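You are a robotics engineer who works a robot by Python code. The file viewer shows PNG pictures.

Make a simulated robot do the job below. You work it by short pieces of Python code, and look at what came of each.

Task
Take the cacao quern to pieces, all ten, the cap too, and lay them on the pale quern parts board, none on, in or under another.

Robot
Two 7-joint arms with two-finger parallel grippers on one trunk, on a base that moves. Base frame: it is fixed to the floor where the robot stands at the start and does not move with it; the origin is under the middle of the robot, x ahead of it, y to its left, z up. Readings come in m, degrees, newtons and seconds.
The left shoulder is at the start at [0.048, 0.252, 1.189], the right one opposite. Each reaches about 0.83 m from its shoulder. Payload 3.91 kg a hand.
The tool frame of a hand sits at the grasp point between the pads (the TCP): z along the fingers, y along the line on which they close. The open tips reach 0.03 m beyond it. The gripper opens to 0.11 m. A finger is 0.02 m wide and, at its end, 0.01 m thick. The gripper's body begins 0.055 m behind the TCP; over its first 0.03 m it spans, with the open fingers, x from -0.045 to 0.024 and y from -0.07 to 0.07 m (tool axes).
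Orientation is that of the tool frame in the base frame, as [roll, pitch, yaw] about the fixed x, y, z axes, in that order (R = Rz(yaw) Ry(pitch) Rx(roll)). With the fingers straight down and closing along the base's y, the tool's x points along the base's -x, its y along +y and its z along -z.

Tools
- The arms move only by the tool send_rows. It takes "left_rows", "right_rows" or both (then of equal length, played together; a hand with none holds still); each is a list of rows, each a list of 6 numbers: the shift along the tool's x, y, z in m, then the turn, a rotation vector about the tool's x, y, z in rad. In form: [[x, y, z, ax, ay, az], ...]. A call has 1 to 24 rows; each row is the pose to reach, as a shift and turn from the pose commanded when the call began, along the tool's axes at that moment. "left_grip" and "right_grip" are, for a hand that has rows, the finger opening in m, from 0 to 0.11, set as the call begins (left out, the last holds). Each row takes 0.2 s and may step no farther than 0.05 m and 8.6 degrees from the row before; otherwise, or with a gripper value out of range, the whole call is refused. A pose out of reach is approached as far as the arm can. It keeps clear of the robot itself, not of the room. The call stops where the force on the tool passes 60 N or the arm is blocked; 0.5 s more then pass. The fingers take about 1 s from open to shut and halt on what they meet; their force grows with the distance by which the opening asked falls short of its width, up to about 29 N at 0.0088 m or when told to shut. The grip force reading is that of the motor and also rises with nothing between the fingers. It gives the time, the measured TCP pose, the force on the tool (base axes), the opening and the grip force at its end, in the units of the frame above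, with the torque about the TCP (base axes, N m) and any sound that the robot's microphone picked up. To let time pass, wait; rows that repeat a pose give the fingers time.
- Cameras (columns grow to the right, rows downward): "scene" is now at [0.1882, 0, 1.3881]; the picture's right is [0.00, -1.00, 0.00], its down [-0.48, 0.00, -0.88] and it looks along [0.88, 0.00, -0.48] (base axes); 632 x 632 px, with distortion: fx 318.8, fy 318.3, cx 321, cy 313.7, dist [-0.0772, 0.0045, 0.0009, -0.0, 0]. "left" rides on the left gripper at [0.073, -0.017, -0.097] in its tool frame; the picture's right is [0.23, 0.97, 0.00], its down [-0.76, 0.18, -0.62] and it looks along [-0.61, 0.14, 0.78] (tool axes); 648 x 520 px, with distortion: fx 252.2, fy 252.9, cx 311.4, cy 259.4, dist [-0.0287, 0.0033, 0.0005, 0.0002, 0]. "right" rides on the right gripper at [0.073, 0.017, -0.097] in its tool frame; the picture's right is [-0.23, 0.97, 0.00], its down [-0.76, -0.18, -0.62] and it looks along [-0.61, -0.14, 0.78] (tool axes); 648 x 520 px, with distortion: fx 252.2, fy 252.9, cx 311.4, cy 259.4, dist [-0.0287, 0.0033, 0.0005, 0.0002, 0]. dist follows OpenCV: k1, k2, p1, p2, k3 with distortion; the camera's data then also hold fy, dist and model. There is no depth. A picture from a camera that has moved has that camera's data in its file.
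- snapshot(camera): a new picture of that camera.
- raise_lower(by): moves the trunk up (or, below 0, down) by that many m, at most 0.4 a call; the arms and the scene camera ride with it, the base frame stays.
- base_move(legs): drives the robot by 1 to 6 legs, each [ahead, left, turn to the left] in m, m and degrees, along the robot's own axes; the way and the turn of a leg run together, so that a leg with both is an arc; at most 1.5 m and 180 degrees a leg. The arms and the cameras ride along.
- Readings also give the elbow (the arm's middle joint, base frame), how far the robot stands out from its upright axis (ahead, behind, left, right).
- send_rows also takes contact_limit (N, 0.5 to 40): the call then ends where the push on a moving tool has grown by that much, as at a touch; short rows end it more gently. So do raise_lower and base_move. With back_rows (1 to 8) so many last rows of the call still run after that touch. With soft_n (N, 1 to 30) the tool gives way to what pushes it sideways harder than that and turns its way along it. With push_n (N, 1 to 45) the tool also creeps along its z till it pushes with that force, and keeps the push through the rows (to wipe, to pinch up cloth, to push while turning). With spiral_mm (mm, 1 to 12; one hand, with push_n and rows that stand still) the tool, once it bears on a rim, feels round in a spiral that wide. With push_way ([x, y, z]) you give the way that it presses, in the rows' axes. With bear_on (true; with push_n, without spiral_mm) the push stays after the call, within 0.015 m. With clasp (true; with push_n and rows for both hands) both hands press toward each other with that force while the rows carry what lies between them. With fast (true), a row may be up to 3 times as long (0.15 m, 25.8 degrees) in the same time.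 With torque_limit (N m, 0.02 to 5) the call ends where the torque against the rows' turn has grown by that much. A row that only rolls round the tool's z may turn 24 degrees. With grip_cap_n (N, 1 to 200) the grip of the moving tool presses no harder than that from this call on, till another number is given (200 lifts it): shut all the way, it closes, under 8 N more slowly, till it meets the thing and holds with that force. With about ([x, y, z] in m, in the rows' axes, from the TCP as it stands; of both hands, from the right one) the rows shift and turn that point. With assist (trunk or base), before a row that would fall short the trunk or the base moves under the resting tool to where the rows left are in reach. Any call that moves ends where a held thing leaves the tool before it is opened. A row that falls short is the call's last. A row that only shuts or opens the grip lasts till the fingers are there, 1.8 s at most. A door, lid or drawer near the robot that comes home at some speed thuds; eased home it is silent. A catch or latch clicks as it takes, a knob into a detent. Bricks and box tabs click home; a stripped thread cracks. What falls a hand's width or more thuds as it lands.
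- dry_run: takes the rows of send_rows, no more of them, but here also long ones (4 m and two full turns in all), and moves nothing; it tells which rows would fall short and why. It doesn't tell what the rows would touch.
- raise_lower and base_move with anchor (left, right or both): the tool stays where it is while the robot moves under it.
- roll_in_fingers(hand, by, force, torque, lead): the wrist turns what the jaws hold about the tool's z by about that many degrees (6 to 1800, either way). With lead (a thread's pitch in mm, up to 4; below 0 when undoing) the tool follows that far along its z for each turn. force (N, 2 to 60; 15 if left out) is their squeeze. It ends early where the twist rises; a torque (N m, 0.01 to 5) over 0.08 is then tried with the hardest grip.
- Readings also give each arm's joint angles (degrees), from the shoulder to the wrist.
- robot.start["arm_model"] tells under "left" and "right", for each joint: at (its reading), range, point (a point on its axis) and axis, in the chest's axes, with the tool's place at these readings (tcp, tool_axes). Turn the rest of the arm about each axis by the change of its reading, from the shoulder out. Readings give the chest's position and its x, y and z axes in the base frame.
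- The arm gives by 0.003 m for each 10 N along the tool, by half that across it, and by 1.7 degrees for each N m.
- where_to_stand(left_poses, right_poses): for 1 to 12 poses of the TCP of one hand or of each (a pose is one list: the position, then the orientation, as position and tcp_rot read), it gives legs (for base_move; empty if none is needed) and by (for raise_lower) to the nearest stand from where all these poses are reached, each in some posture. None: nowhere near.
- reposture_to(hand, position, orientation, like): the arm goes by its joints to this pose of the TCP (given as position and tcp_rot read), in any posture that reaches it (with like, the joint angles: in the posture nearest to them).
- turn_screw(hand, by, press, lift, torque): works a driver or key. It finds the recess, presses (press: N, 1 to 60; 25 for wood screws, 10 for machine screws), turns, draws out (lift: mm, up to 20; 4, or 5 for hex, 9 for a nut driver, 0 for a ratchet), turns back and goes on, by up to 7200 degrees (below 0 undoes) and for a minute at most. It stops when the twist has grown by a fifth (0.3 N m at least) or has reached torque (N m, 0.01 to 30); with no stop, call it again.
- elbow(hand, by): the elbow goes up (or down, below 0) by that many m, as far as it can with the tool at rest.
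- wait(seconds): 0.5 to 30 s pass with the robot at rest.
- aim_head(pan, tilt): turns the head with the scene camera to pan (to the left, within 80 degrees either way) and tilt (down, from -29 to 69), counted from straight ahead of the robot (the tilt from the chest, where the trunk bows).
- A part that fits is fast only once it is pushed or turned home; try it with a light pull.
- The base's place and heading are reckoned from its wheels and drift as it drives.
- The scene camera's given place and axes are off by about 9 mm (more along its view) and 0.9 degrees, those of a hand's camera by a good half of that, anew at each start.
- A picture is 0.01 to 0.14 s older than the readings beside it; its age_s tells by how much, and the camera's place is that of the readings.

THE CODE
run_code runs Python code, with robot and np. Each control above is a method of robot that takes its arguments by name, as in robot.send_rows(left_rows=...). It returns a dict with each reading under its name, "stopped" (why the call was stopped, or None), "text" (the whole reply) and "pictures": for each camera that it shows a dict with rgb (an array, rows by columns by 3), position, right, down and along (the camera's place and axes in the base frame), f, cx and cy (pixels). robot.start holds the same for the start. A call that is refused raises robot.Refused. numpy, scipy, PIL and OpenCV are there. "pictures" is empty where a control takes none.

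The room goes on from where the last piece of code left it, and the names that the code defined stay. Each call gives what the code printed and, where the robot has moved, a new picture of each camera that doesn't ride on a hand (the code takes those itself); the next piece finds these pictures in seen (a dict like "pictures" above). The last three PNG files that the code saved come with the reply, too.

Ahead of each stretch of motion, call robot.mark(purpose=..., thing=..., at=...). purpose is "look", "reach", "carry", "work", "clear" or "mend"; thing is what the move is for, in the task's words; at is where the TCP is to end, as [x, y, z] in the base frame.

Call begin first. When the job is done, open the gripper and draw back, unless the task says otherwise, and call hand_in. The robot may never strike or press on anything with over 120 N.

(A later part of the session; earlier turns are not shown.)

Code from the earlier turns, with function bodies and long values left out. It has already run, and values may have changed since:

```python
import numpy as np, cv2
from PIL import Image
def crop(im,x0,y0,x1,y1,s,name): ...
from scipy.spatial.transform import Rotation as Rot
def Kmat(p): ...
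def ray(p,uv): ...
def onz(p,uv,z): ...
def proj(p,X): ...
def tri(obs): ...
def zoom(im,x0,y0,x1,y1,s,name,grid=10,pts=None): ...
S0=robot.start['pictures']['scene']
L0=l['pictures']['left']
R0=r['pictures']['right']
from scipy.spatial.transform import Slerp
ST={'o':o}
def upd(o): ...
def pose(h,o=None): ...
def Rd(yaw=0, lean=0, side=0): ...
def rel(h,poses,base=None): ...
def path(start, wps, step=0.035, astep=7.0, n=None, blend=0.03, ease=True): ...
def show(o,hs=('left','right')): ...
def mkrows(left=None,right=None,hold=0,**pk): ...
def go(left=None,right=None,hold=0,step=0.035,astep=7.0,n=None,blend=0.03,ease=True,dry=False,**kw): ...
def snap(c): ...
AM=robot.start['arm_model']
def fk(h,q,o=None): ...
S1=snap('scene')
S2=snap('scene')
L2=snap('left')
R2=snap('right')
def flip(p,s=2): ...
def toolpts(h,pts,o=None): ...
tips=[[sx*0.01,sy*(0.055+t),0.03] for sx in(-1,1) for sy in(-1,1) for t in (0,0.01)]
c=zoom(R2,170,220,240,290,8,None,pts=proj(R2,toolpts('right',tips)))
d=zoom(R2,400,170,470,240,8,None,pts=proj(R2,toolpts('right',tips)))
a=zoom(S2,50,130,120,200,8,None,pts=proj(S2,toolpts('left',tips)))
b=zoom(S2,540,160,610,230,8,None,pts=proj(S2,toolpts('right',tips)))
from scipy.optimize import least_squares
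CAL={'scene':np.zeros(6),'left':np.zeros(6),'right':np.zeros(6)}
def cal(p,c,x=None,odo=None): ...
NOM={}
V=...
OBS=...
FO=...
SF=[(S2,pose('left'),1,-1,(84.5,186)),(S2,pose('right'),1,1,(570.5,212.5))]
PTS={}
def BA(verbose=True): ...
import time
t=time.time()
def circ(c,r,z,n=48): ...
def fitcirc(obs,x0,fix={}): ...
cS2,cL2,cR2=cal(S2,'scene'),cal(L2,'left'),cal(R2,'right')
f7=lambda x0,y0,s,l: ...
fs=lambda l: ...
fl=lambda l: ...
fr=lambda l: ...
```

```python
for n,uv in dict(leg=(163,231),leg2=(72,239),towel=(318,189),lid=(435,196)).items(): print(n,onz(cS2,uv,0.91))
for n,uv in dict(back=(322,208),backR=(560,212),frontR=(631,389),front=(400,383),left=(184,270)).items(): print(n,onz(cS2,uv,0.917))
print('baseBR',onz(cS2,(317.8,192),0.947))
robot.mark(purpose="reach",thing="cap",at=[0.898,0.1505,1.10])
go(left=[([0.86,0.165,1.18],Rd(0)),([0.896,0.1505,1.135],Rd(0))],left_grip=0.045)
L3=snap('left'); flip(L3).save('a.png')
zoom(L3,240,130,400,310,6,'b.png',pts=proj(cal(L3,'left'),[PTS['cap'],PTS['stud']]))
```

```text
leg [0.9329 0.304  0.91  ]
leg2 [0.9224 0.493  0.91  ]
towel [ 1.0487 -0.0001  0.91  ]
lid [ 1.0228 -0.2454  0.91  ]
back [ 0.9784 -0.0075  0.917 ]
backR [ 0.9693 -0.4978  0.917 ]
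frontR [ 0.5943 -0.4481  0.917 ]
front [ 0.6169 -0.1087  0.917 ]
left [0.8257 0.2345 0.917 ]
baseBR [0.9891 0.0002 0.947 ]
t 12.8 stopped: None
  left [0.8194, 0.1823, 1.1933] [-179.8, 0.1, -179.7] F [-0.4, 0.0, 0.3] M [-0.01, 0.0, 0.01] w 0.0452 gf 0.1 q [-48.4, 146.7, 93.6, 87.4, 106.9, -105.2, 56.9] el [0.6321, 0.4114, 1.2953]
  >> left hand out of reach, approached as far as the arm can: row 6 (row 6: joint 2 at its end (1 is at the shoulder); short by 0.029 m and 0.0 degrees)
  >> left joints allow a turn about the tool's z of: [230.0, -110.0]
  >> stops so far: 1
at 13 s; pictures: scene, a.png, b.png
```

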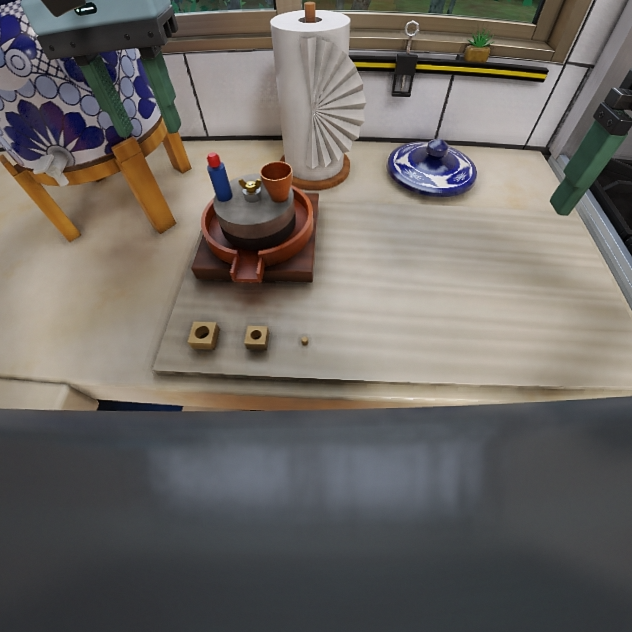

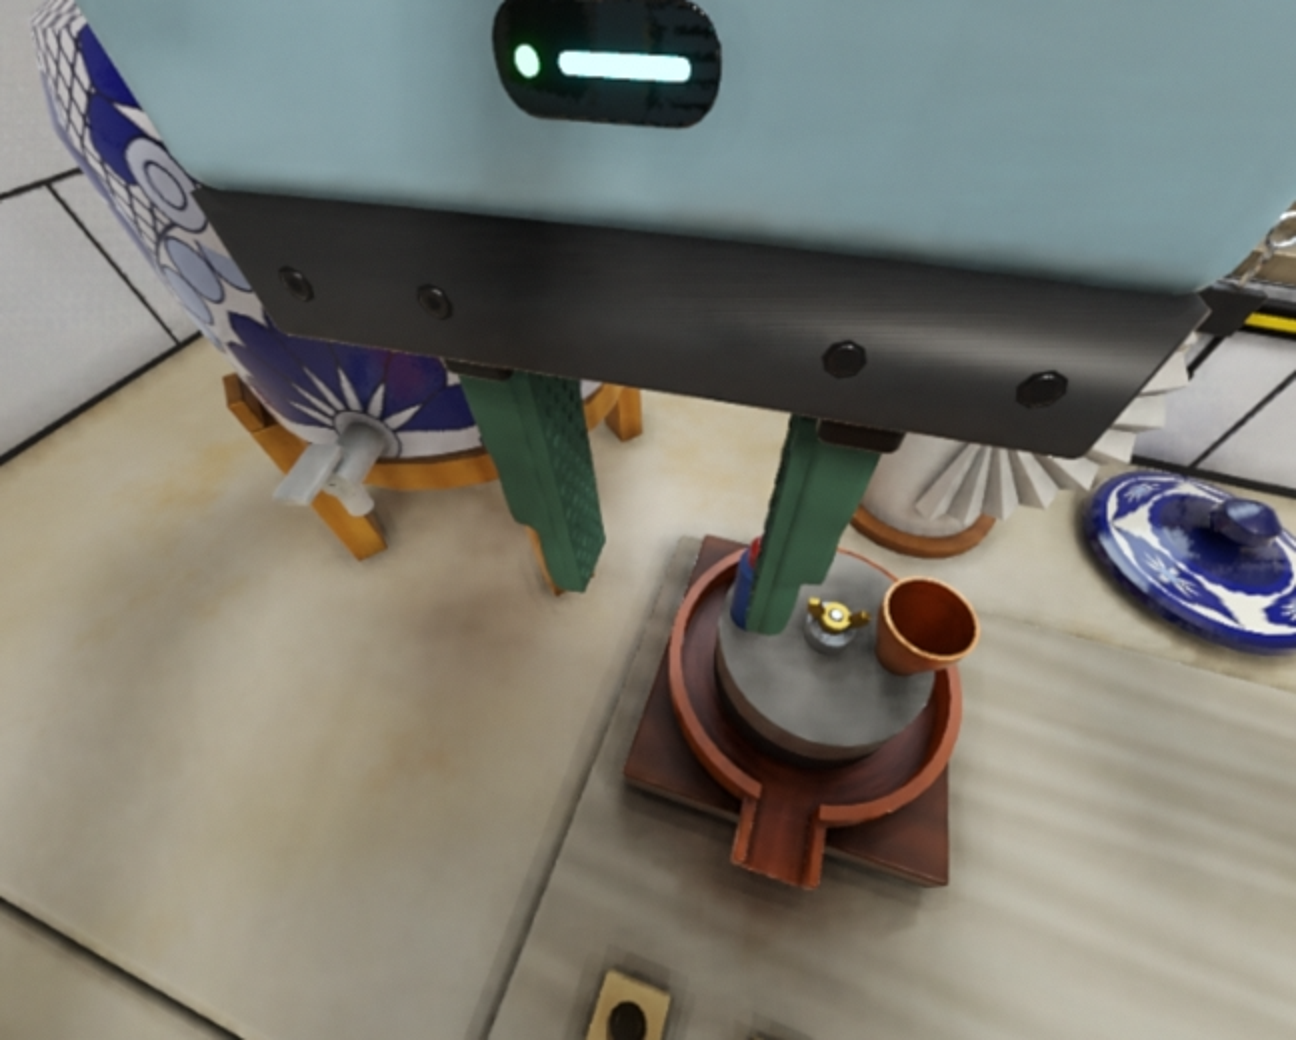

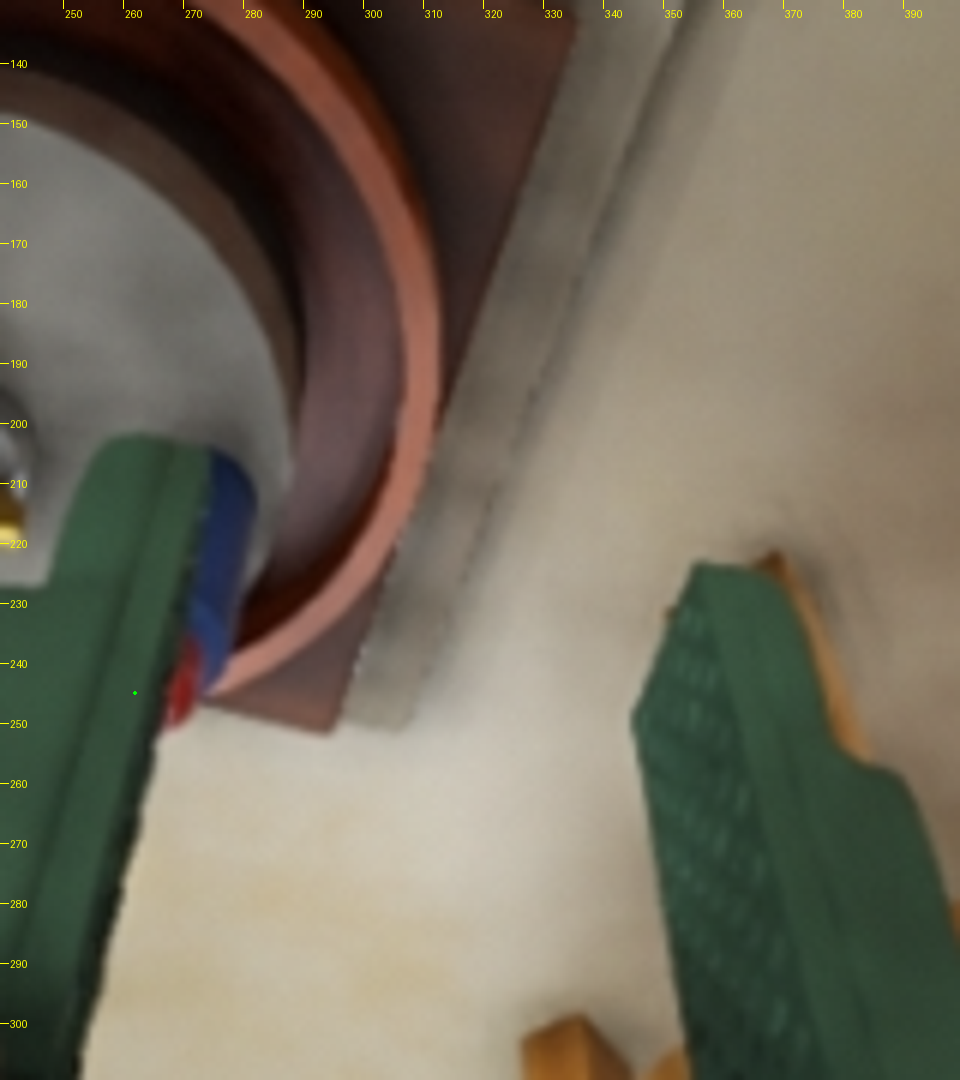

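```python
def ik(h,p,r,q0,w=0.002,o=None,margin=3):
    rg=np.array(AM[h]['range'],float);lo=rg[:,0]+margin;hi=rg[:,1]-margin
    q0=np.clip(np.array(q0,float),lo+1e-3,hi-1e-3)
    def res(q):
        P,Rr,_=fk(h,q,o);return np.r_[(P-p)*100,(r.inv()*Rr).as_rotvec()*20,w*(q-q0)]
    s=least_squares(res,q0,bounds=(lo,hi));P,Rr,pts=fk(h,s.x,o)
    return s.x,np.linalg.norm(P-p),np.degrees((r.inv()*Rr).magnitude()),pts
go(left=[([0.896,0.1505,1.135],Rd(0))],dry=True)
q=np.array(ST['o']['left_joint angles'])
for q0 in ([131,33,-86,87,107,-105,57],[131,33,-86,87,-73,105,-123]):
  for p in ([0.896,0.1505,1.135],[0.72,0.22,1.2],[0.74,0.1,0.95],[0.72,-0.1,0.96]):
    qq,e,ea,pts=ik('left',np.array(p),Rd(0),q0);print(p,qq.round(0),round(e,4),round(ea,1),pts[3])
```

```text
left hand would fall short: row 1, 2, 3, 4 (row 1: joint 2 at its end (1 is at the shoulder); short by 0.016 m and 0.0 degrees; another posture of the arm reaches the last pose; with assist the robot looks for a place from which the rows are in reach)
[0.896, 0.1505, 1.135] [ 125.   22.  -90.   68.  100. -100.   47.] 0.0 0.0 [0.6678 0.3503 1.2676]
[0.72, 0.22, 1.2] [ 135.   47.  -83.  110.  114. -106.   67.] 0.0 0.0 [0.5823 0.4781 1.2915]
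[0.74, 0.1, 0.95] [109.  30. -96. 111.  86. -84.  80.] 0.0 0.0 [0.6597 0.3959 1.1757]
[0.72, -0.1, 0.96] [111.  -3. -96.  87.  90. -84.  90.] 0.0 0.0 [0.6888 0.2053 1.1839]
[0.896, 0.1505, 1.135] [ 125.   22.  -90.   68.  -80.  100. -133.] 0.0 0.0 [0.6678 0.3502 1.2676]
[0.72, 0.22, 1.2] [ 135.   47.  -83.  110.  -66.  106. -113.] 0.0 0.0 [0.5823 0.4781 1.2914]
[0.74, 0.1, 0.95] [ 109.   30.  -96.  111.  -94.   84. -100.] 0.0 0.0 [0.6597 0.3959 1.1756]
[0.72, -0.1, 0.96] [111.  -3. -96.  87. -90.  84. -90.] 0.0 0.0 [0.6888 0.2052 1.1838]
at 13 s; pictures: scene
```

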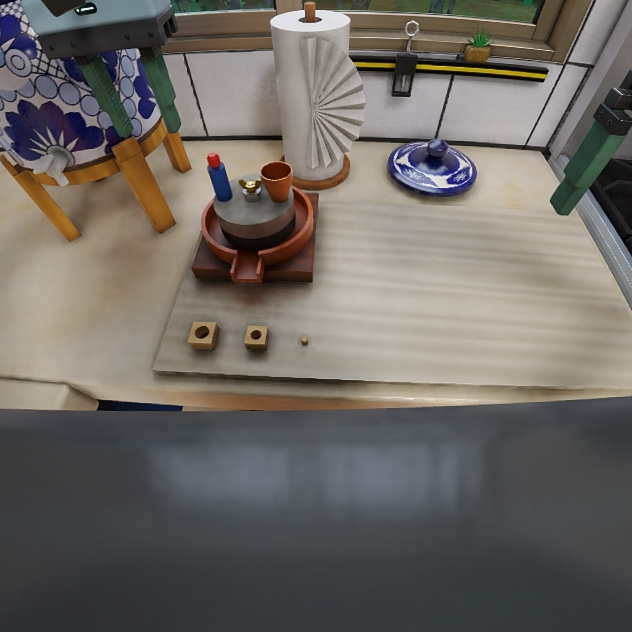

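```python
def sim(h,qa,qb,n=21):
    out=[fk(h,qa+(qb-qa)*t) for t in np.linspace(0,1,n)]
    P=np.array([o_[0] for o_ in out]);a,b=P[0],P[-1]
    d=b-a;L=max(d@d,1e-9);t=np.clip((P-a)@d/L,0,1);dev=np.linalg.norm(P-a-t[:,None]*d,axis=1)
    return P,dev.max(),out
qn=np.array(ST['o']['left_joint angles'])
for pa in ([0.8194,0.1823,1.1933],[0.68,0.25,1.2],[0.62,0.32,1.18],[0.58,0.38,1.17]):
    qa,e,_,pts=ik('left',np.array(pa),Rd(0),qn if pa[0]>0.8 else [-15,115,60,120,120,-90,55],margin=0.1)
    for pb in ([0.896,0.1505,1.16],[0.80,0.18,1.19],[0.68,0.25,1.2],[0.62,0.32,1.18],pa):
        qb,e2,_,_=ik('left',np.array(pb),Rd(0),[125,60,-83,110,114,-100,67])
        P,dev,out=sim('left',qa,qb)
        print(pa,qa.round(0),pb,qb.round(0),'dev',round(dev,3),'mid',P[10],'zmin',P[:,2].min().round(3),'xmax',P[:,0].max().round(3))
```

```text
[0.8194, 0.1823, 1.1933] [ -48.  147.   94.   87.  107. -105.   56.] [0.896, 0.1505, 1.16] [ 128.   21.  -90.   66.  102. -102.   46.] dev 0.469 mid [0.7023 0.6135 1.0839] zmin 1.014 xmax 0.896
[0.8194, 0.1823, 1.1933] [ -48.  147.   94.   87.  107. -105.   56.] [0.8, 0.18, 1.19] [ 131.   35.  -85.   92.  108. -105.   60.] dev 0.412 mid [0.6889 0.5665 1.1529] zmin 1.099 xmax 0.823
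[0.8194, 0.1823, 1.1933] [ -48.  147.   94.   87.  107. -105.   56.] [0.68, 0.25, 1.2] [ 134.   55.  -80.  118.  117. -109.   69.] dev 0.27 mid [0.6547 0.515  1.2145] zmin 1.163 xmax 0.819
[0.8194, 0.1823, 1.1933] [ -48.  147.   94.   87.  107. -105.   56.] [0.62, 0.32, 1.18] [ 134.   72.  -77.  130.  119. -111.   64.] dev 0.194 mid [0.6289 0.4991 1.245 ] zmin 1.171 xmax 0.819
[0.8194, 0.1823, 1.1933] [ -48.  147.   94.   87.  107. -105.   56.] [0.8194, 0.1823, 1.1933] [ 131.   33.  -86.   87.  106. -106.   57.] dev 0.426 mid [0.6905 0.5776 1.1463] zmin 1.09 xmax 0.824
[0.68, 0.25, 1.2] [-15. 128.  63. 118. 126. -92.  59.] [0.896, 0.1505, 1.16] [ 128.   21.  -90.   66.  102. -102.   46.] dev 0.247 mid [0.7501 0.4565 1.0918] zmin 1.064 xmax 0.896
[0.68, 0.25, 1.2] [-15. 128.  63. 118. 126. -92.  59.] [0.8, 0.18, 1.19] [ 131.   35.  -85.   92.  108. -105.   60.] dev 0.197 mid [0.704  0.4261 1.1399] zmin 1.125 xmax 0.8
[0.68, 0.25, 1.2] [-15. 128.  63. 118. 126. -92.  59.] [0.68, 0.25, 1.2] [ 134.   55.  -80.  118.  117. -109.   69.] dev 0.166 mid [0.642  0.4016 1.1748] zmin 1.163 xmax 0.68
[0.68, 0.25, 1.2] [-15. 128.  63. 118. 126. -92.  59.] [0.62, 0.32, 1.18] [ 134.   72.  -77.  130.  119. -111.   64.] dev 0.09 mid [0.6063 0.4068 1.1859] zmin 1.165 xmax 0.68
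[0.68, 0.25, 1.2] [-15. 128.  63. 118. 126. -92.  59.] [0.68, 0.25, 1.2] [ 134.   55.  -80.  118.  117. -109.   69.] dev 0.166 mid [0.642  0.4016 1.1748] zmin 1.163 xmax 0.68
[0.62, 0.32, 1.18] [  -9.  109.   61.  130.  122. -100.   57.] [0.896, 0.1505, 1.16] [ 128.   21.  -90.   66.  102. -102.   46.] dev 0.155 mid [0.7483 0.3864 1.0832] zmin 1.073 xmax 0.896
[0.62, 0.32, 1.18] [  -9.  109.   61.  130.  122. -100.   57.] [0.8, 0.18, 1.19] [ 131.   35.  -85.   92.  108. -105.   60.] dev 0.103 mid [0.6968 0.3707 1.126 ] zmin 1.124 xmax 0.8
[0.62, 0.32, 1.18] [  -9.  109.   61.  130.  122. -100.   57.] [0.68, 0.25, 1.2] [ 134.   55.  -80.  118.  117. -109.   69.] dev 0.063 mid [0.632  0.3624 1.1548] zmin 1.154 xmax 0.68
[0.62, 0.32, 1.18] [  -9.  109.   61.  130.  122. -100.   57.] [0.62, 0.32, 1.18] [ 134.   72.  -77.  130.  119. -111.   64.] dev 0.066 mid [0.597  0.3758 1.1621] zmin 1.158 xmax 0.62
[0.62, 0.32, 1.18] [  -9.  109.   61.  130.  122. -100.   57.] [0.62, 0.32, 1.18] [ 134.   72.  -77.  130.  119. -111.   64.] dev 0.066 mid [0.597  0.3758 1.1621] zmin 1.158 xmax 0.62
[0.58, 0.38, 1.17] [  -7.   94.   65.  134.  120. -113.   52.] [0.896, 0.1505, 1.16] [ 128.   21.  -90.   66.  102. -102.   46.] dev 0.113 mid [0.7413 0.3506 1.0789] zmin 1.077 xmax 0.896
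[0.58, 0.38, 1.17] [  -7.   94.   65.  134.  120. -113.   52.] [0.8, 0.18, 1.19] [ 131.   35.  -85.   92.  108. -105.   60.] dev 0.075 mid [0.6902 0.3457 1.12  ] zmin 1.12 xmax 0.8
[0.58, 0.38, 1.17] [  -7.   94.   65.  134.  120. -113.   52.] [0.68, 0.25, 1.2] [ 134.   55.  -80.  118.  117. -109.   69.] dev 0.036 mid [0.627  0.3478 1.1475] zmin 1.147 xmax 0.68
[0.58, 0.38, 1.17] [  -7.   94.   65.  134.  120. -113.   52.] [0.62, 0.32, 1.18] [ 134.   72.  -77.  130.  119. -111.   64.] dev 0.019 mid [0.5936 0.3656 1.1541] zmin 1.154 xmax 0.62
[0.58, 0.38, 1.17] [  -7.   94.   65.  134.  120. -113.   52.] [0.58, 0.38, 1.17] [ 167.   86. -109.  134.  119. -112.   53.] dev 0.01 mid [0.5774 0.3838 1.1618] zmin 1.161 xmax 0.583
at 13 s; pictures: none, as the robot has not moved
```

```python
robot.mark(purpose="mend",thing="left arm's posture, to reach the cap",at=[0.80,0.18,1.20])
a=mkrows(left=[([0.64,0.28,1.20],Rd(0))],step=0.045); print(robot.dry_run(**a)['text'])
go(left=[([0.64,0.28,1.20],Rd(0))],step=0.045)
qa=np.array(ST['o']['left_joint angles'])
qb,e2,_,_=ik('left',np.array([0.80,0.18,1.20]),Rd(0),[125,45,-83,100,114,-100,67])
P,dev,out=sim('left',qa,qb);print(qb,dev);print(P[::2])
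if dev<0.19 and P[:,2].min()>1.11:
    try:
        o=upd(robot.reposture_to(hand='left',position=[0.80,0.18,1.20],orientation=[180,0,180],like=list(map(float,qb)))); show(o)
    except robot.Refused as e: print('refused',e)
```

```text
every row is in reach
t 14.5 stopped: None
  left [0.6365, 0.2787, 1.1995] [179.7, -0.1, 179.8] F [-0.2, 0.1, -0.5] M [-0.02, 0.03, 0.05] w 0.0452 gf 0.1 q [-27.9, 117.0, 85.3, 125.8, 123.7, -104.4, 65.8] el [0.5002, 0.5347, 1.2982]
  >> left joints allow a turn about the tool's z of: [240.0, -110.0]
  >> stops so far: 1
[ 132.4851   34.619   -84.0092   91.271   108.2542 -106.9916   60.0896] 0.15855541804928786
[[0.6376 0.2783 1.1996]
 [0.6434 0.338  1.2092]
 [0.6429 0.3892 1.2051]
 [0.6459 0.4222 1.1867]
 [0.6603 0.4304 1.161 ]
 [0.6872 0.4119 1.1389]
 [0.7208 0.3704 1.1292]
 [0.7519 0.3144 1.1341]
 [0.7744 0.2559 1.1499]
 [0.7887 0.2077 1.1717]
 [0.8    0.18   1.2   ]]
t 21.6 stopped: None
  left [0.8004, 0.1805, 1.1988] [179.9, -0.1, -179.8] F [1.1, 0.1, -1.0] M [-0.01, -0.03, 0.0] w 0.0452 gf 0.0 q [-48.6, 145.4, 94.3, 91.2, 108.2, -105.5, 59.6] el [0.6273, 0.4167, 1.3017]
  right [0.6827, -0.2694, 1.1907] [-180.0, 0.0, -179.7] F [-0.5, 0.1, 0.2] M [0.01, 0.01, 0.03] w 0.1099 gf 0.1 q [133.4, 59.2, -81.4, 119.5, -64.9, 108.0, -114.7] el [0.5367, -0.5187, 1.2739]
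  >> stops so far: 1
at 22 s; pictures: scene
```

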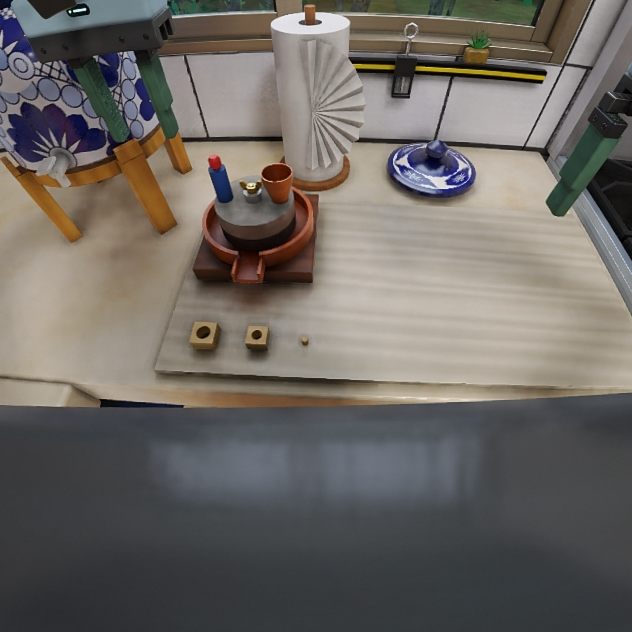

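```python
qa=np.array(ST['o']['left_joint angles']);res_=[]
for pb in ([0.62,0.32,1.18],[0.58,0.36,1.17],[0.58,0.32,1.14],[0.60,0.36,1.12],[0.56,0.36,1.12],[0.60,0.30,1.10],[0.56,0.30,1.12]):
  for q1 in (60,90,120):
    qb,e2,ea,pts=ik('left',np.array(pb),Rd(0),[q1,70,-q1*0.6,130,110,-100,64],w=0.004)
    P,dev,out=sim('left',qa,qb)
    print(pb,qb.round(0),'err',round(e2,4),'dev',round(dev,3),'sink',round(min(P[0,2],P[-1,2])-P[:,2].min(),3),'elbow',pts[3].round(2),'P',P[3].round(2),P[6].round(2),P[10].round(2))
```

```text
[0.62, 0.32, 1.18] [ 128.   72.  -72.  130.  118. -112.   65.] err 0.0001 dev 0.181 sink 0.008 elbow [0.48 0.56 1.24] P [0.77 0.31 1.26] [0.7  0.42 1.29] [0.63 0.49 1.24]
[0.62, 0.32, 1.18] [ 128.   72.  -72.  130.  118. -112.   65.] err 0.0 dev 0.181 sink 0.008 elbow [0.48 0.56 1.24] P [0.77 0.31 1.26] [0.7  0.42 1.29] [0.63 0.49 1.24]
[0.62, 0.32, 1.18] [ 128.   72.  -72.  130.  118. -112.   65.] err 0.0 dev 0.181 sink 0.008 elbow [0.48 0.56 1.24] P [0.77 0.31 1.26] [0.7  0.42 1.29] [0.63 0.49 1.24]
[0.58, 0.36, 1.17] [ 144.   84.  -87.  136.  120. -112.   57.] err 0.0004 dev 0.177 sink 0.002 elbow [0.41 0.58 1.23] P [0.77 0.3  1.27] [0.69 0.42 1.3 ] [0.6  0.49 1.26]
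[0.58, 0.36, 1.17] [ 144.   84.  -87.  136.  120. -112.   57.] err 0.0003 dev 0.177 sink 0.002 elbow [0.41 0.58 1.23] P [0.77 0.3  1.27] [0.69 0.42 1.3 ] [0.6  0.49 1.26]
[0.58, 0.36, 1.17] [ 145.   84.  -88.  136.  120. -112.   57.] err 0.0001 dev 0.177 sink 0.002 elbow [0.41 0.58 1.23] P [0.77 0.3  1.27] [0.69 0.42 1.3 ] [0.6  0.49 1.26]
[0.58, 0.32, 1.14] [ 105.   77.  -50.  141.  118. -112.   69.] err 0.0009 dev 0.182 sink 0.0 elbow [0.46 0.57 1.2 ] P [0.77 0.29 1.25] [0.71 0.39 1.27] [0.63 0.45 1.24]
[0.58, 0.32, 1.14] [ 105.   77.  -50.  141.  118. -112.   69.] err 0.0009 dev 0.182 sink 0.0 elbow [0.46 0.57 1.2 ] P [0.77 0.29 1.25] [0.71 0.39 1.27] [0.63 0.45 1.24]
[0.58, 0.32, 1.14] [ 123.   79.  -70.  141.  118. -108.   67.] err 0.0009 dev 0.194 sink 0.0 elbow [0.44 0.57 1.22] P [0.77 0.3  1.26] [0.71 0.4  1.28] [0.62 0.47 1.24]
[0.6, 0.36, 1.12] [  82.   82.  -33.  137.  109. -112.   57.] err 0.0 dev 0.162 sink 0.0 elbow [0.42 0.58 1.19] P [0.78 0.28 1.24] [0.73 0.38 1.26] [0.66 0.45 1.24]
[0.6, 0.36, 1.12] [  96.   84.  -48.  137.  110. -109.   56.] err 0.0 dev 0.172 sink 0.0 elbow [0.42 0.58 1.2 ] P [0.78 0.29 1.24] [0.73 0.39 1.27] [0.65 0.46 1.24]
[0.6, 0.36, 1.12] [ 119.   85.  -73.  137.  110. -107.   55.] err 0.0 dev 0.19 sink 0.0 elbow [0.41 0.58 1.21] P [0.78 0.3  1.25] [0.72 0.41 1.28] [0.63 0.49 1.24]
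[0.56, 0.36, 1.12] [  74.   90.  -24.  141.  115. -108.   55.] err 0.0083 dev 0.147 sink 0.0 elbow [0.38 0.59 1.21] P [0.78 0.27 1.24] [0.73 0.35 1.25] [0.66 0.42 1.24]
[0.56, 0.36, 1.12] [  99.   90.  -49.  141.  115. -108.   55.] err 0.0083 dev 0.169 sink 0.0 elbow [0.38 0.59 1.21] P [0.77 0.28 1.24] [0.72 0.37 1.27] [0.64 0.45 1.25]
[0.56, 0.36, 1.12] [ 123.   90.  -73.  141.  115. -108.   55.] err 0.0083 dev 0.189 sink 0.0 elbow [0.38 0.59 1.21] P [0.77 0.29 1.25] [0.71 0.4  1.28] [0.62 0.48 1.25]
[0.6, 0.3, 1.1] [  91.   70.  -44.  141.  108. -112.   72.] err 0.0032 dev 0.204 sink 0.0 elbow [0.49 0.56 1.17] P [0.77 0.3  1.24] [0.72 0.4  1.25] [0.65 0.46 1.21]
[0.6, 0.3, 1.1] [  98.   72.  -52.  141.  109. -109.   71.] err 0.0032 dev 0.208 sink 0.0 elbow [0.48 0.56 1.18] P [0.77 0.3  1.24] [0.72 0.4  1.25] [0.64 0.47 1.21]
[0.6, 0.3, 1.1] [ 119.   75.  -76.  141.  110. -102.   68.] err 0.0032 dev 0.222 sink 0.0 elbow [0.47 0.57 1.22] P [0.78 0.3  1.25] [0.71 0.41 1.26] [0.64 0.48 1.21]
[0.56, 0.3, 1.12] [ 101.   73.  -49.  141.  119. -112.   73.] err 0.0197 dev 0.193 sink 0.0 elbow [0.48 0.57 1.19] P [0.77 0.29 1.25] [0.71 0.39 1.26] [0.63 0.45 1.22]
[0.56, 0.3, 1.12] [ 105.   74.  -53.  141.  119. -111.   73.] err 0.0197 dev 0.195 sink 0.0 elbow [0.47 0.57 1.2 ] P [0.77 0.29 1.25] [0.71 0.39 1.26] [0.63 0.45 1.22]
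[0.56, 0.3, 1.12] [ 126.   76.  -77.  141.  120. -105.   69.] err 0.0197 dev 0.209 sink 0.0 elbow [0.46 0.57 1.23] P [0.77 0.3  1.25] [0.7  0.41 1.27] [0.62 0.47 1.22]
at 22 s; pictures: none, as the robot has not moved
```

```python
qb,e2,ea,pts=ik('left',np.array([0.61,0.33,1.17]),Rd(0),[120,70,-70,130,110,-100,64],w=0.004)
P,dev,out=sim('left',qa,qb);print(qb,dev,P[:,2].min())
robot.mark(purpose="mend",thing="left arm's posture, to reach the cap",at=[0.61,0.33,1.17])
try:
    o=upd(robot.reposture_to(hand='left',position=[0.61,0.33,1.17],orientation=[180,0,180],like=list(map(float,qb)))); show(o)
except robot.Refused as e: print('refused',e)
go(left=[([0.84,0.17,1.16],Rd(0)),([0.896,0.1505,1.135],Rd(0))],dry=True)
```

```text
[ 125.0767   75.2603  -69.3833  132.7436  117.8743 -112.       63.4692] 0.17598826445810023 1.1662207698101184
t 28.7 stopped: None
  left [0.6097, 0.3296, 1.1703] [-180.0, -0.1, -179.7] F [0.7, 0.1, 0.0] M [0.01, 0.01, 0.01] w 0.0452 gf 0.0 q [120.4, 75.3, -67.7, 133.0, 116.1, -111.4, 63.3] el [0.4591, 0.5663, 1.235]
  right [0.6827, -0.2695, 1.1906] [-180.0, -0.1, -179.7] F [0.4, -0.1, -0.3] M [0.0, -0.01, -0.05] w 0.1099 gf 0.1 q [128.6, 59.1, -78.9, 119.8, -66.6, 108.4, -114.6] el [0.5399, -0.5258, 1.2737]
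  >> stops so far: 1
every row is in reach
at 29 s; pictures: scene
```

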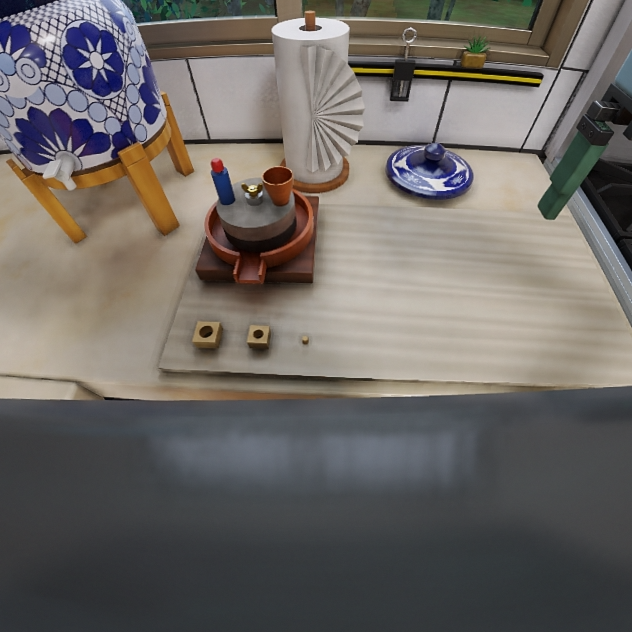

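```python
robot.mark(purpose="reach",thing="cap",at=[0.898,0.1505,1.10])
go(left=[([0.85,0.17,1.16],Rd(0)),([0.896,0.1505,1.13],Rd(0))],step=0.042)
print(ST['o']['chest position'],ST['o']['chest axes'])
L4=snap('left'); flip(L4).save('a.png')
zoom(L4,230,110,390,290,6,'b.png',pts=proj(cal(L4,'left'),[PTS['cap'],PTS['stud']]))
```

```text
t 31.1 stopped: None
  left [0.8983, 0.1481, 1.1293] [179.9, -0.2, 179.7] F [0.1, 0.2, 0.6] M [0.02, 0.01, 0.01] w 0.0452 gf 0.0 q [120.3, 21.1, -87.0, 66.9, 96.8, -100.4, 46.1] el [0.6671, 0.3466, 1.2641]
  >> left joints allow a turn about the tool's z of: [210.0, -120.0]
  >> stops so far: 1
[0.3357, 0.0001, 1.2062] [[0.9429, 0.0038, -0.3331], [-0.004, 1.0, -0.0001], [0.3331, 0.0014, 0.9429]]
at 31 s; pictures: scene, a.png, b.png
```

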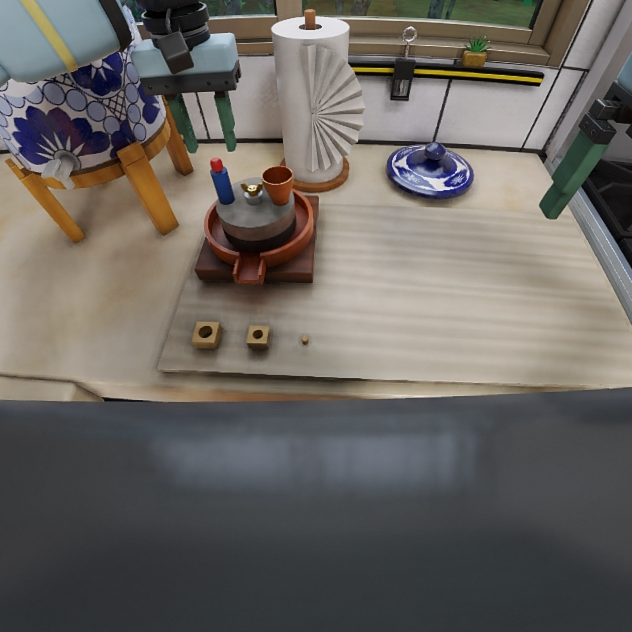

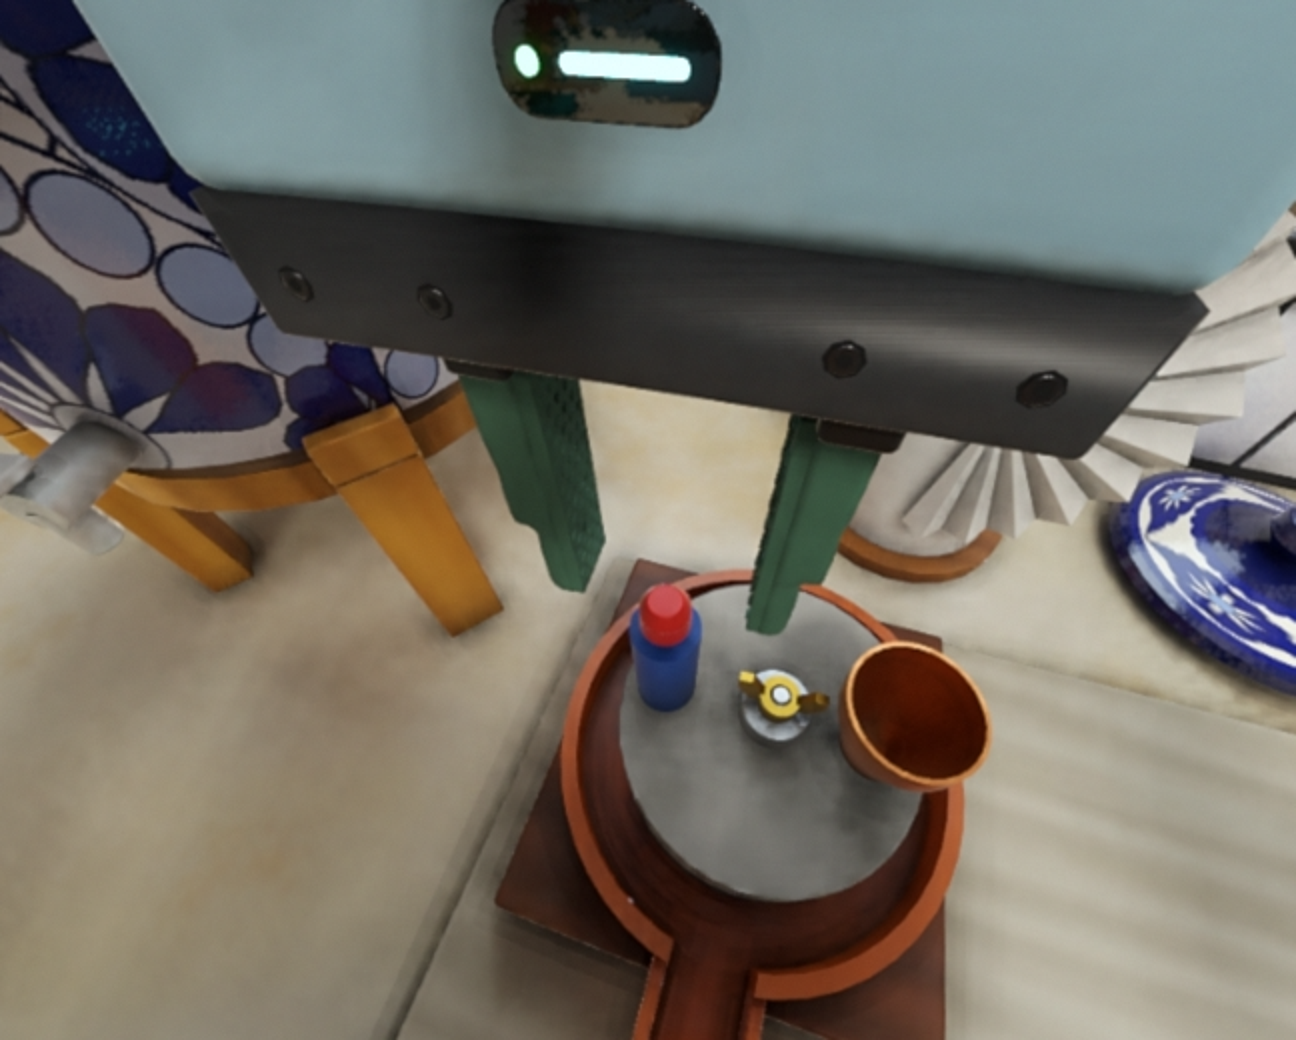

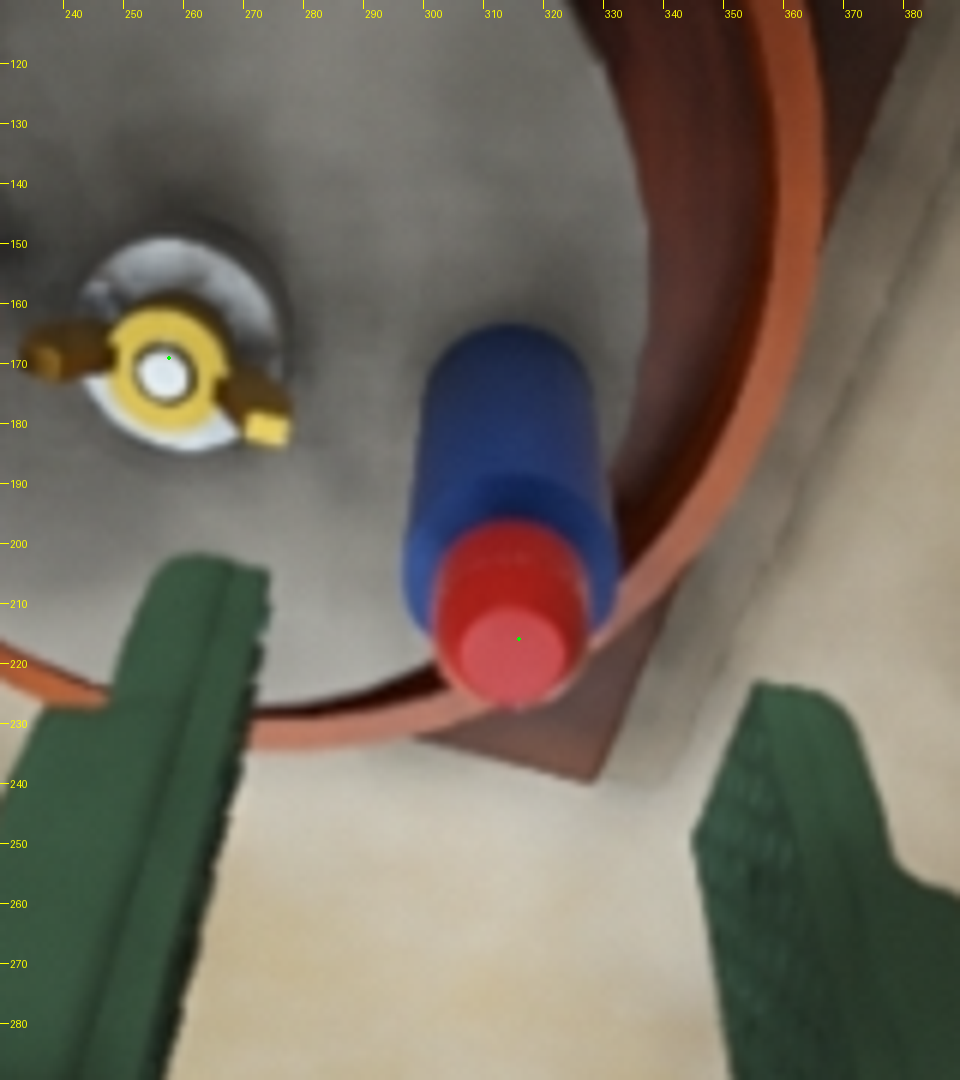

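```python
V['L4']=(L4,'left',1);V['L3']=(L3,'left',1)
OBS['cap']['L4']=(314.8,218.5);OBS['stud']['L4']=(256.6,171.6)
un=lambda u,v:(647.5-u/2+0.0,519.5-v/2+0.0)
OBS['FLtop']['L4']=un(496,902);OBS['stud']['L3']=un(836,615);OBS['FLtop']['L3']=un(625,777);OBS['FRtop']['L3']=un(947,884)
OBS['BLtop']=dict(L4=(328,240),L3=(294.7,251.7),L2=(261.7,289))
BA()
cS2,cL2,cR2,cL4=cal(S2,'scene'),cal(L2,'left'),cal(R2,'right'),cal(L4,'left')
c=PTS['cap']
pts=np.vstack([circ(c,0.008,c[2]-0.002,24),circ(c,0.008,1.072,24),circ(c,0.0125,1.070,32),circ(c,0.0125,1.010,32)])
a=zoom(L4,285,150,345,240,10,None,pts=proj(cL4,pts));b=zoom(S2,195,140,245,215,12,None,pts=proj(cS2,pts))
Image.fromarray(np.hstack([a,b])).save('a.png')
```

```text
rms 0.4893253472433634 max 2.2778613553470586
{'scene': array([ 0.0034,  0.0061, -0.0004, -0.0014,  0.0027,  0.0205]), 'left': array([-0.0014,  0.0006, -0.003 ,  0.0039,  0.0058, -0.0097]), 'right': array([ 0.0008, -0.0015,  0.0053,  0.0077, -0.0023,  0.0014])} [-0.0009  0.0018  0.0003] [0.0096 0.0555 0.0253]
big [0.692  0.1734 0.9356]
small [0.6868 0.0933 0.9345]
peg [0.6824 0.0234 0.9262]
bcorner [0.6415 0.2452 0.9143]
FRtop [0.794  0.0123 0.9444]
FRbot [0.7941 0.0124 0.9179]
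FLtop [0.8051 0.2088 0.9462]
FLbot [0.8068 0.2098 0.9178]
stud [0.8966 0.1047 1.0367]
cap [0.8998 0.1513 1.0855]
hop [0.8943 0.0618 1.0591]
s1 [0.6736 0.1092 0.9334]
s2 [0.6714 0.0792 0.9337]
s3 [0.7009 0.0778 0.9341]
s4 [0.7029 0.1074 0.9345]
BLtop [1.0024 0.1971 0.9453]
at 31 s; pictures: a.png
```

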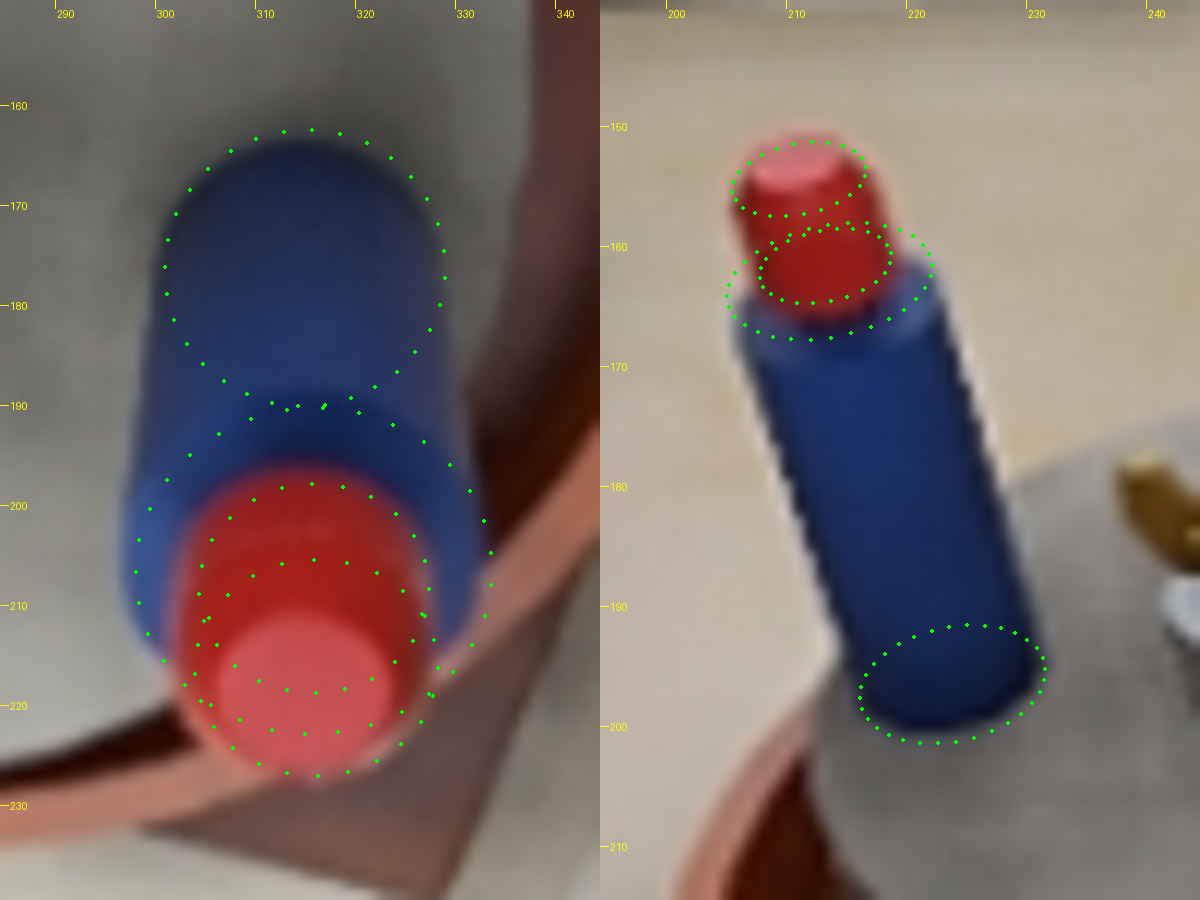

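```python
def campose(h,P=None):
    P=P or snap(h); N=NOM[h]
    Bw=np.stack([P['right'],P['down'],P['along']],1);Bt=np.stack([N['right'],N['down'],N['along']],1)
    r=Rot.from_matrix(Bw@Bt.T); return np.array(P['position'])-r.apply(N['position']),r
print(campose('left',L4)[0],campose('left',L4)[1].as_euler('xyz',degrees=True))
_pose=pose
CP={}
def pose(h,o=None):
    if o is not None: return _pose(h,o)
    key=(h,ST['o']['time_s'])
    if key not in CP:
        a=_pose(h);b=campose(h)
        CP[key]=(0.3*a[0]+0.7*b[0],Slerp([0,1],Rot.concatenate([a[1],b[1]]))(0.7))
    return CP[key]
def grip(h,w,n=1,**kw):
    o=upd(robot.send_rows(**{h+'_rows':[[0]*6]*n,h+'_grip':w},**kw)); show(o,[h]); return o
robot.mark(purpose="reach",thing="cap",at=[0.8995,0.151,1.097])
go(left=[([0.8995,0.151,1.097],Rd(0))],step=0.015,left_grip=0.034)
L5=snap('left'); zoom(L5,250,150,380,290,7,'a.png')
grip('left',0.0)
L6=snap('left'); zoom(L6,250,150,380,290,7,'b.png')
```

```text
[0.8963 0.1474 1.1313] [-179.9111   -0.3354  179.8124]
t 32.4 stopped: None
  left [0.8991, 0.1524, 1.0975] [179.9, 0.4, 179.6] F [0.5, 1.0, 0.6] M [-0.01, -0.01, -0.03] w 0.034 gf 0.0 q [117.1, 22.5, -87.5, 69.3, 94.5, -97.3, 46.6] el [0.671, 0.355, 1.244]
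  >> left joints allow a turn about the tool's z of: [210.0, -120.0]
  >> stops so far: 1
t 32.9 stopped: None
  left [0.8991, 0.1525, 1.0974] [179.9, 0.4, 179.6] F [-0.2, 0.2, -0.6] M [0.0, 0.02, -0.01] w 0.0172 gf 28.7 q [117.1, 22.5, -87.5, 69.3, 94.5, -97.3, 46.6] el [0.671, 0.355, 1.244]
  >> left joints allow a turn about the tool's z of: [210.0, -120.0]
  >> stops so far: 1
at 33 s; pictures: scene, a.png, b.png
```

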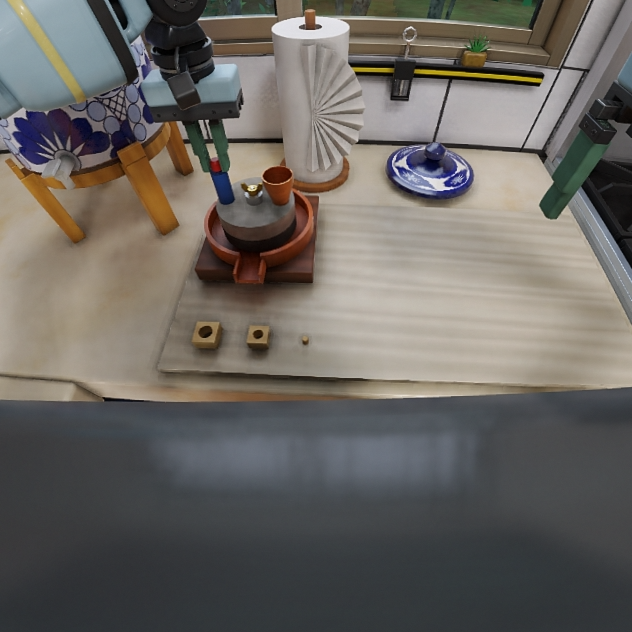

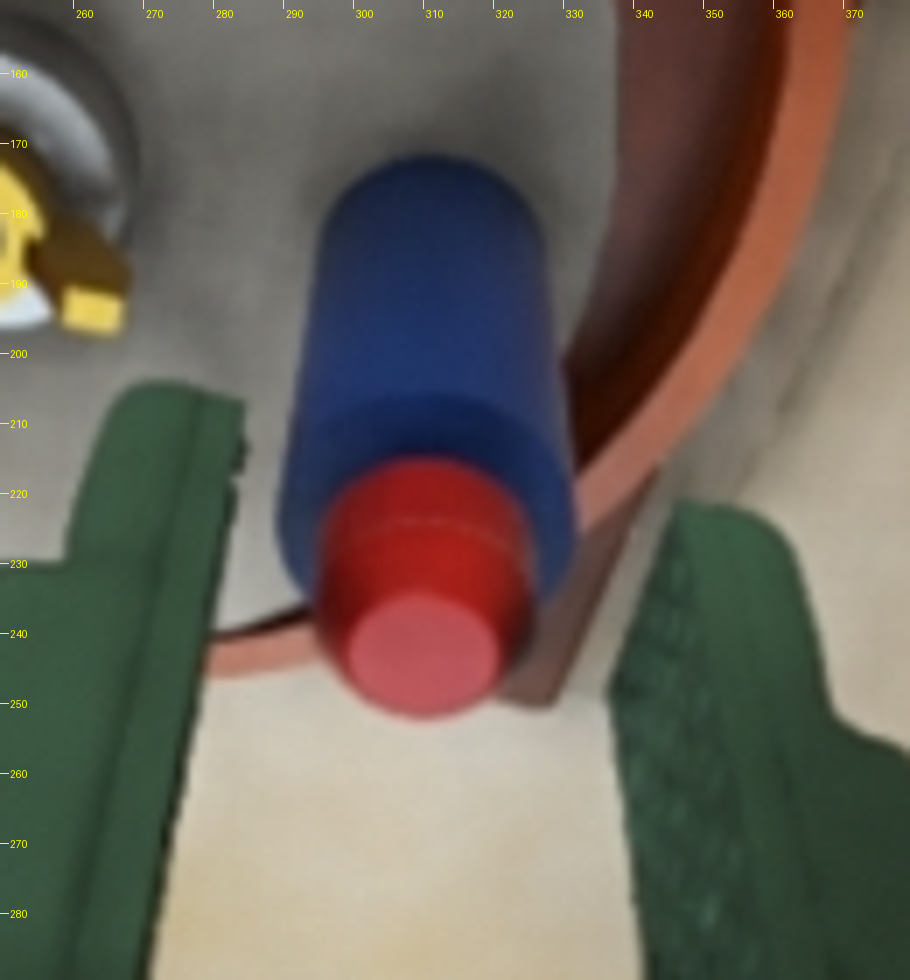

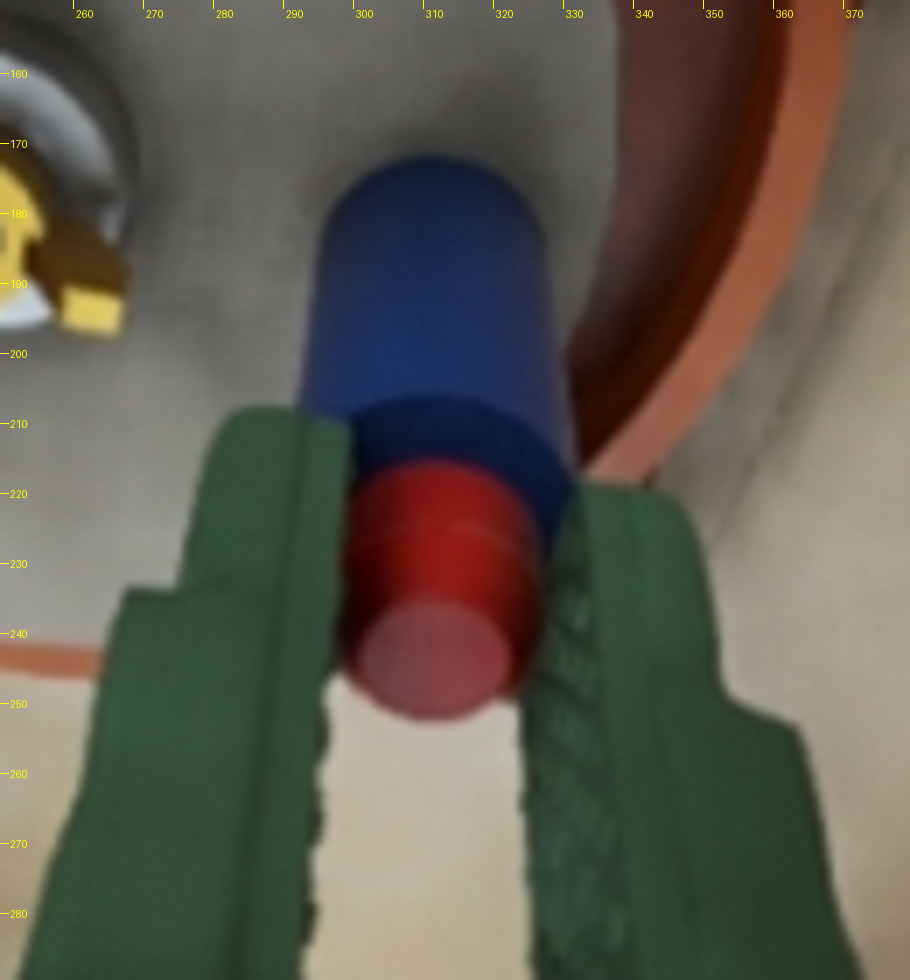

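```python
robot.mark(purpose="work",thing="cap",at=[0.8992,0.152,1.111])
o=upd(robot.send_rows(left_rows=[[0,0,-0.0035*i,0,0,0] for i in range(1,5)],contact_limit=14)); show(o,['left'])
L7=snap('left'); zoom(L7,250,130,380,270,7,'a.png'); S=snap('scene'); zoom(S,190,130,300,240,9,'b.png')
```

```text
t 34.1 stopped: None
  left [0.8988, 0.1531, 1.1102] [-180.0, 0.4, 179.6] F [0.5, -1.0, -0.8] M [0.04, -0.04, 0.0] w 0.017 gf 29.2 q [118.1, 22.5, -86.8, 68.9, 94.9, -98.6, 46.5] el [0.6675, 0.3547, 1.2504]
  >> left joints allow a turn about the tool's z of: [210.0, -120.0]
  >> stops so far: 1
at 34 s; pictures: scene, a.png, b.png
```

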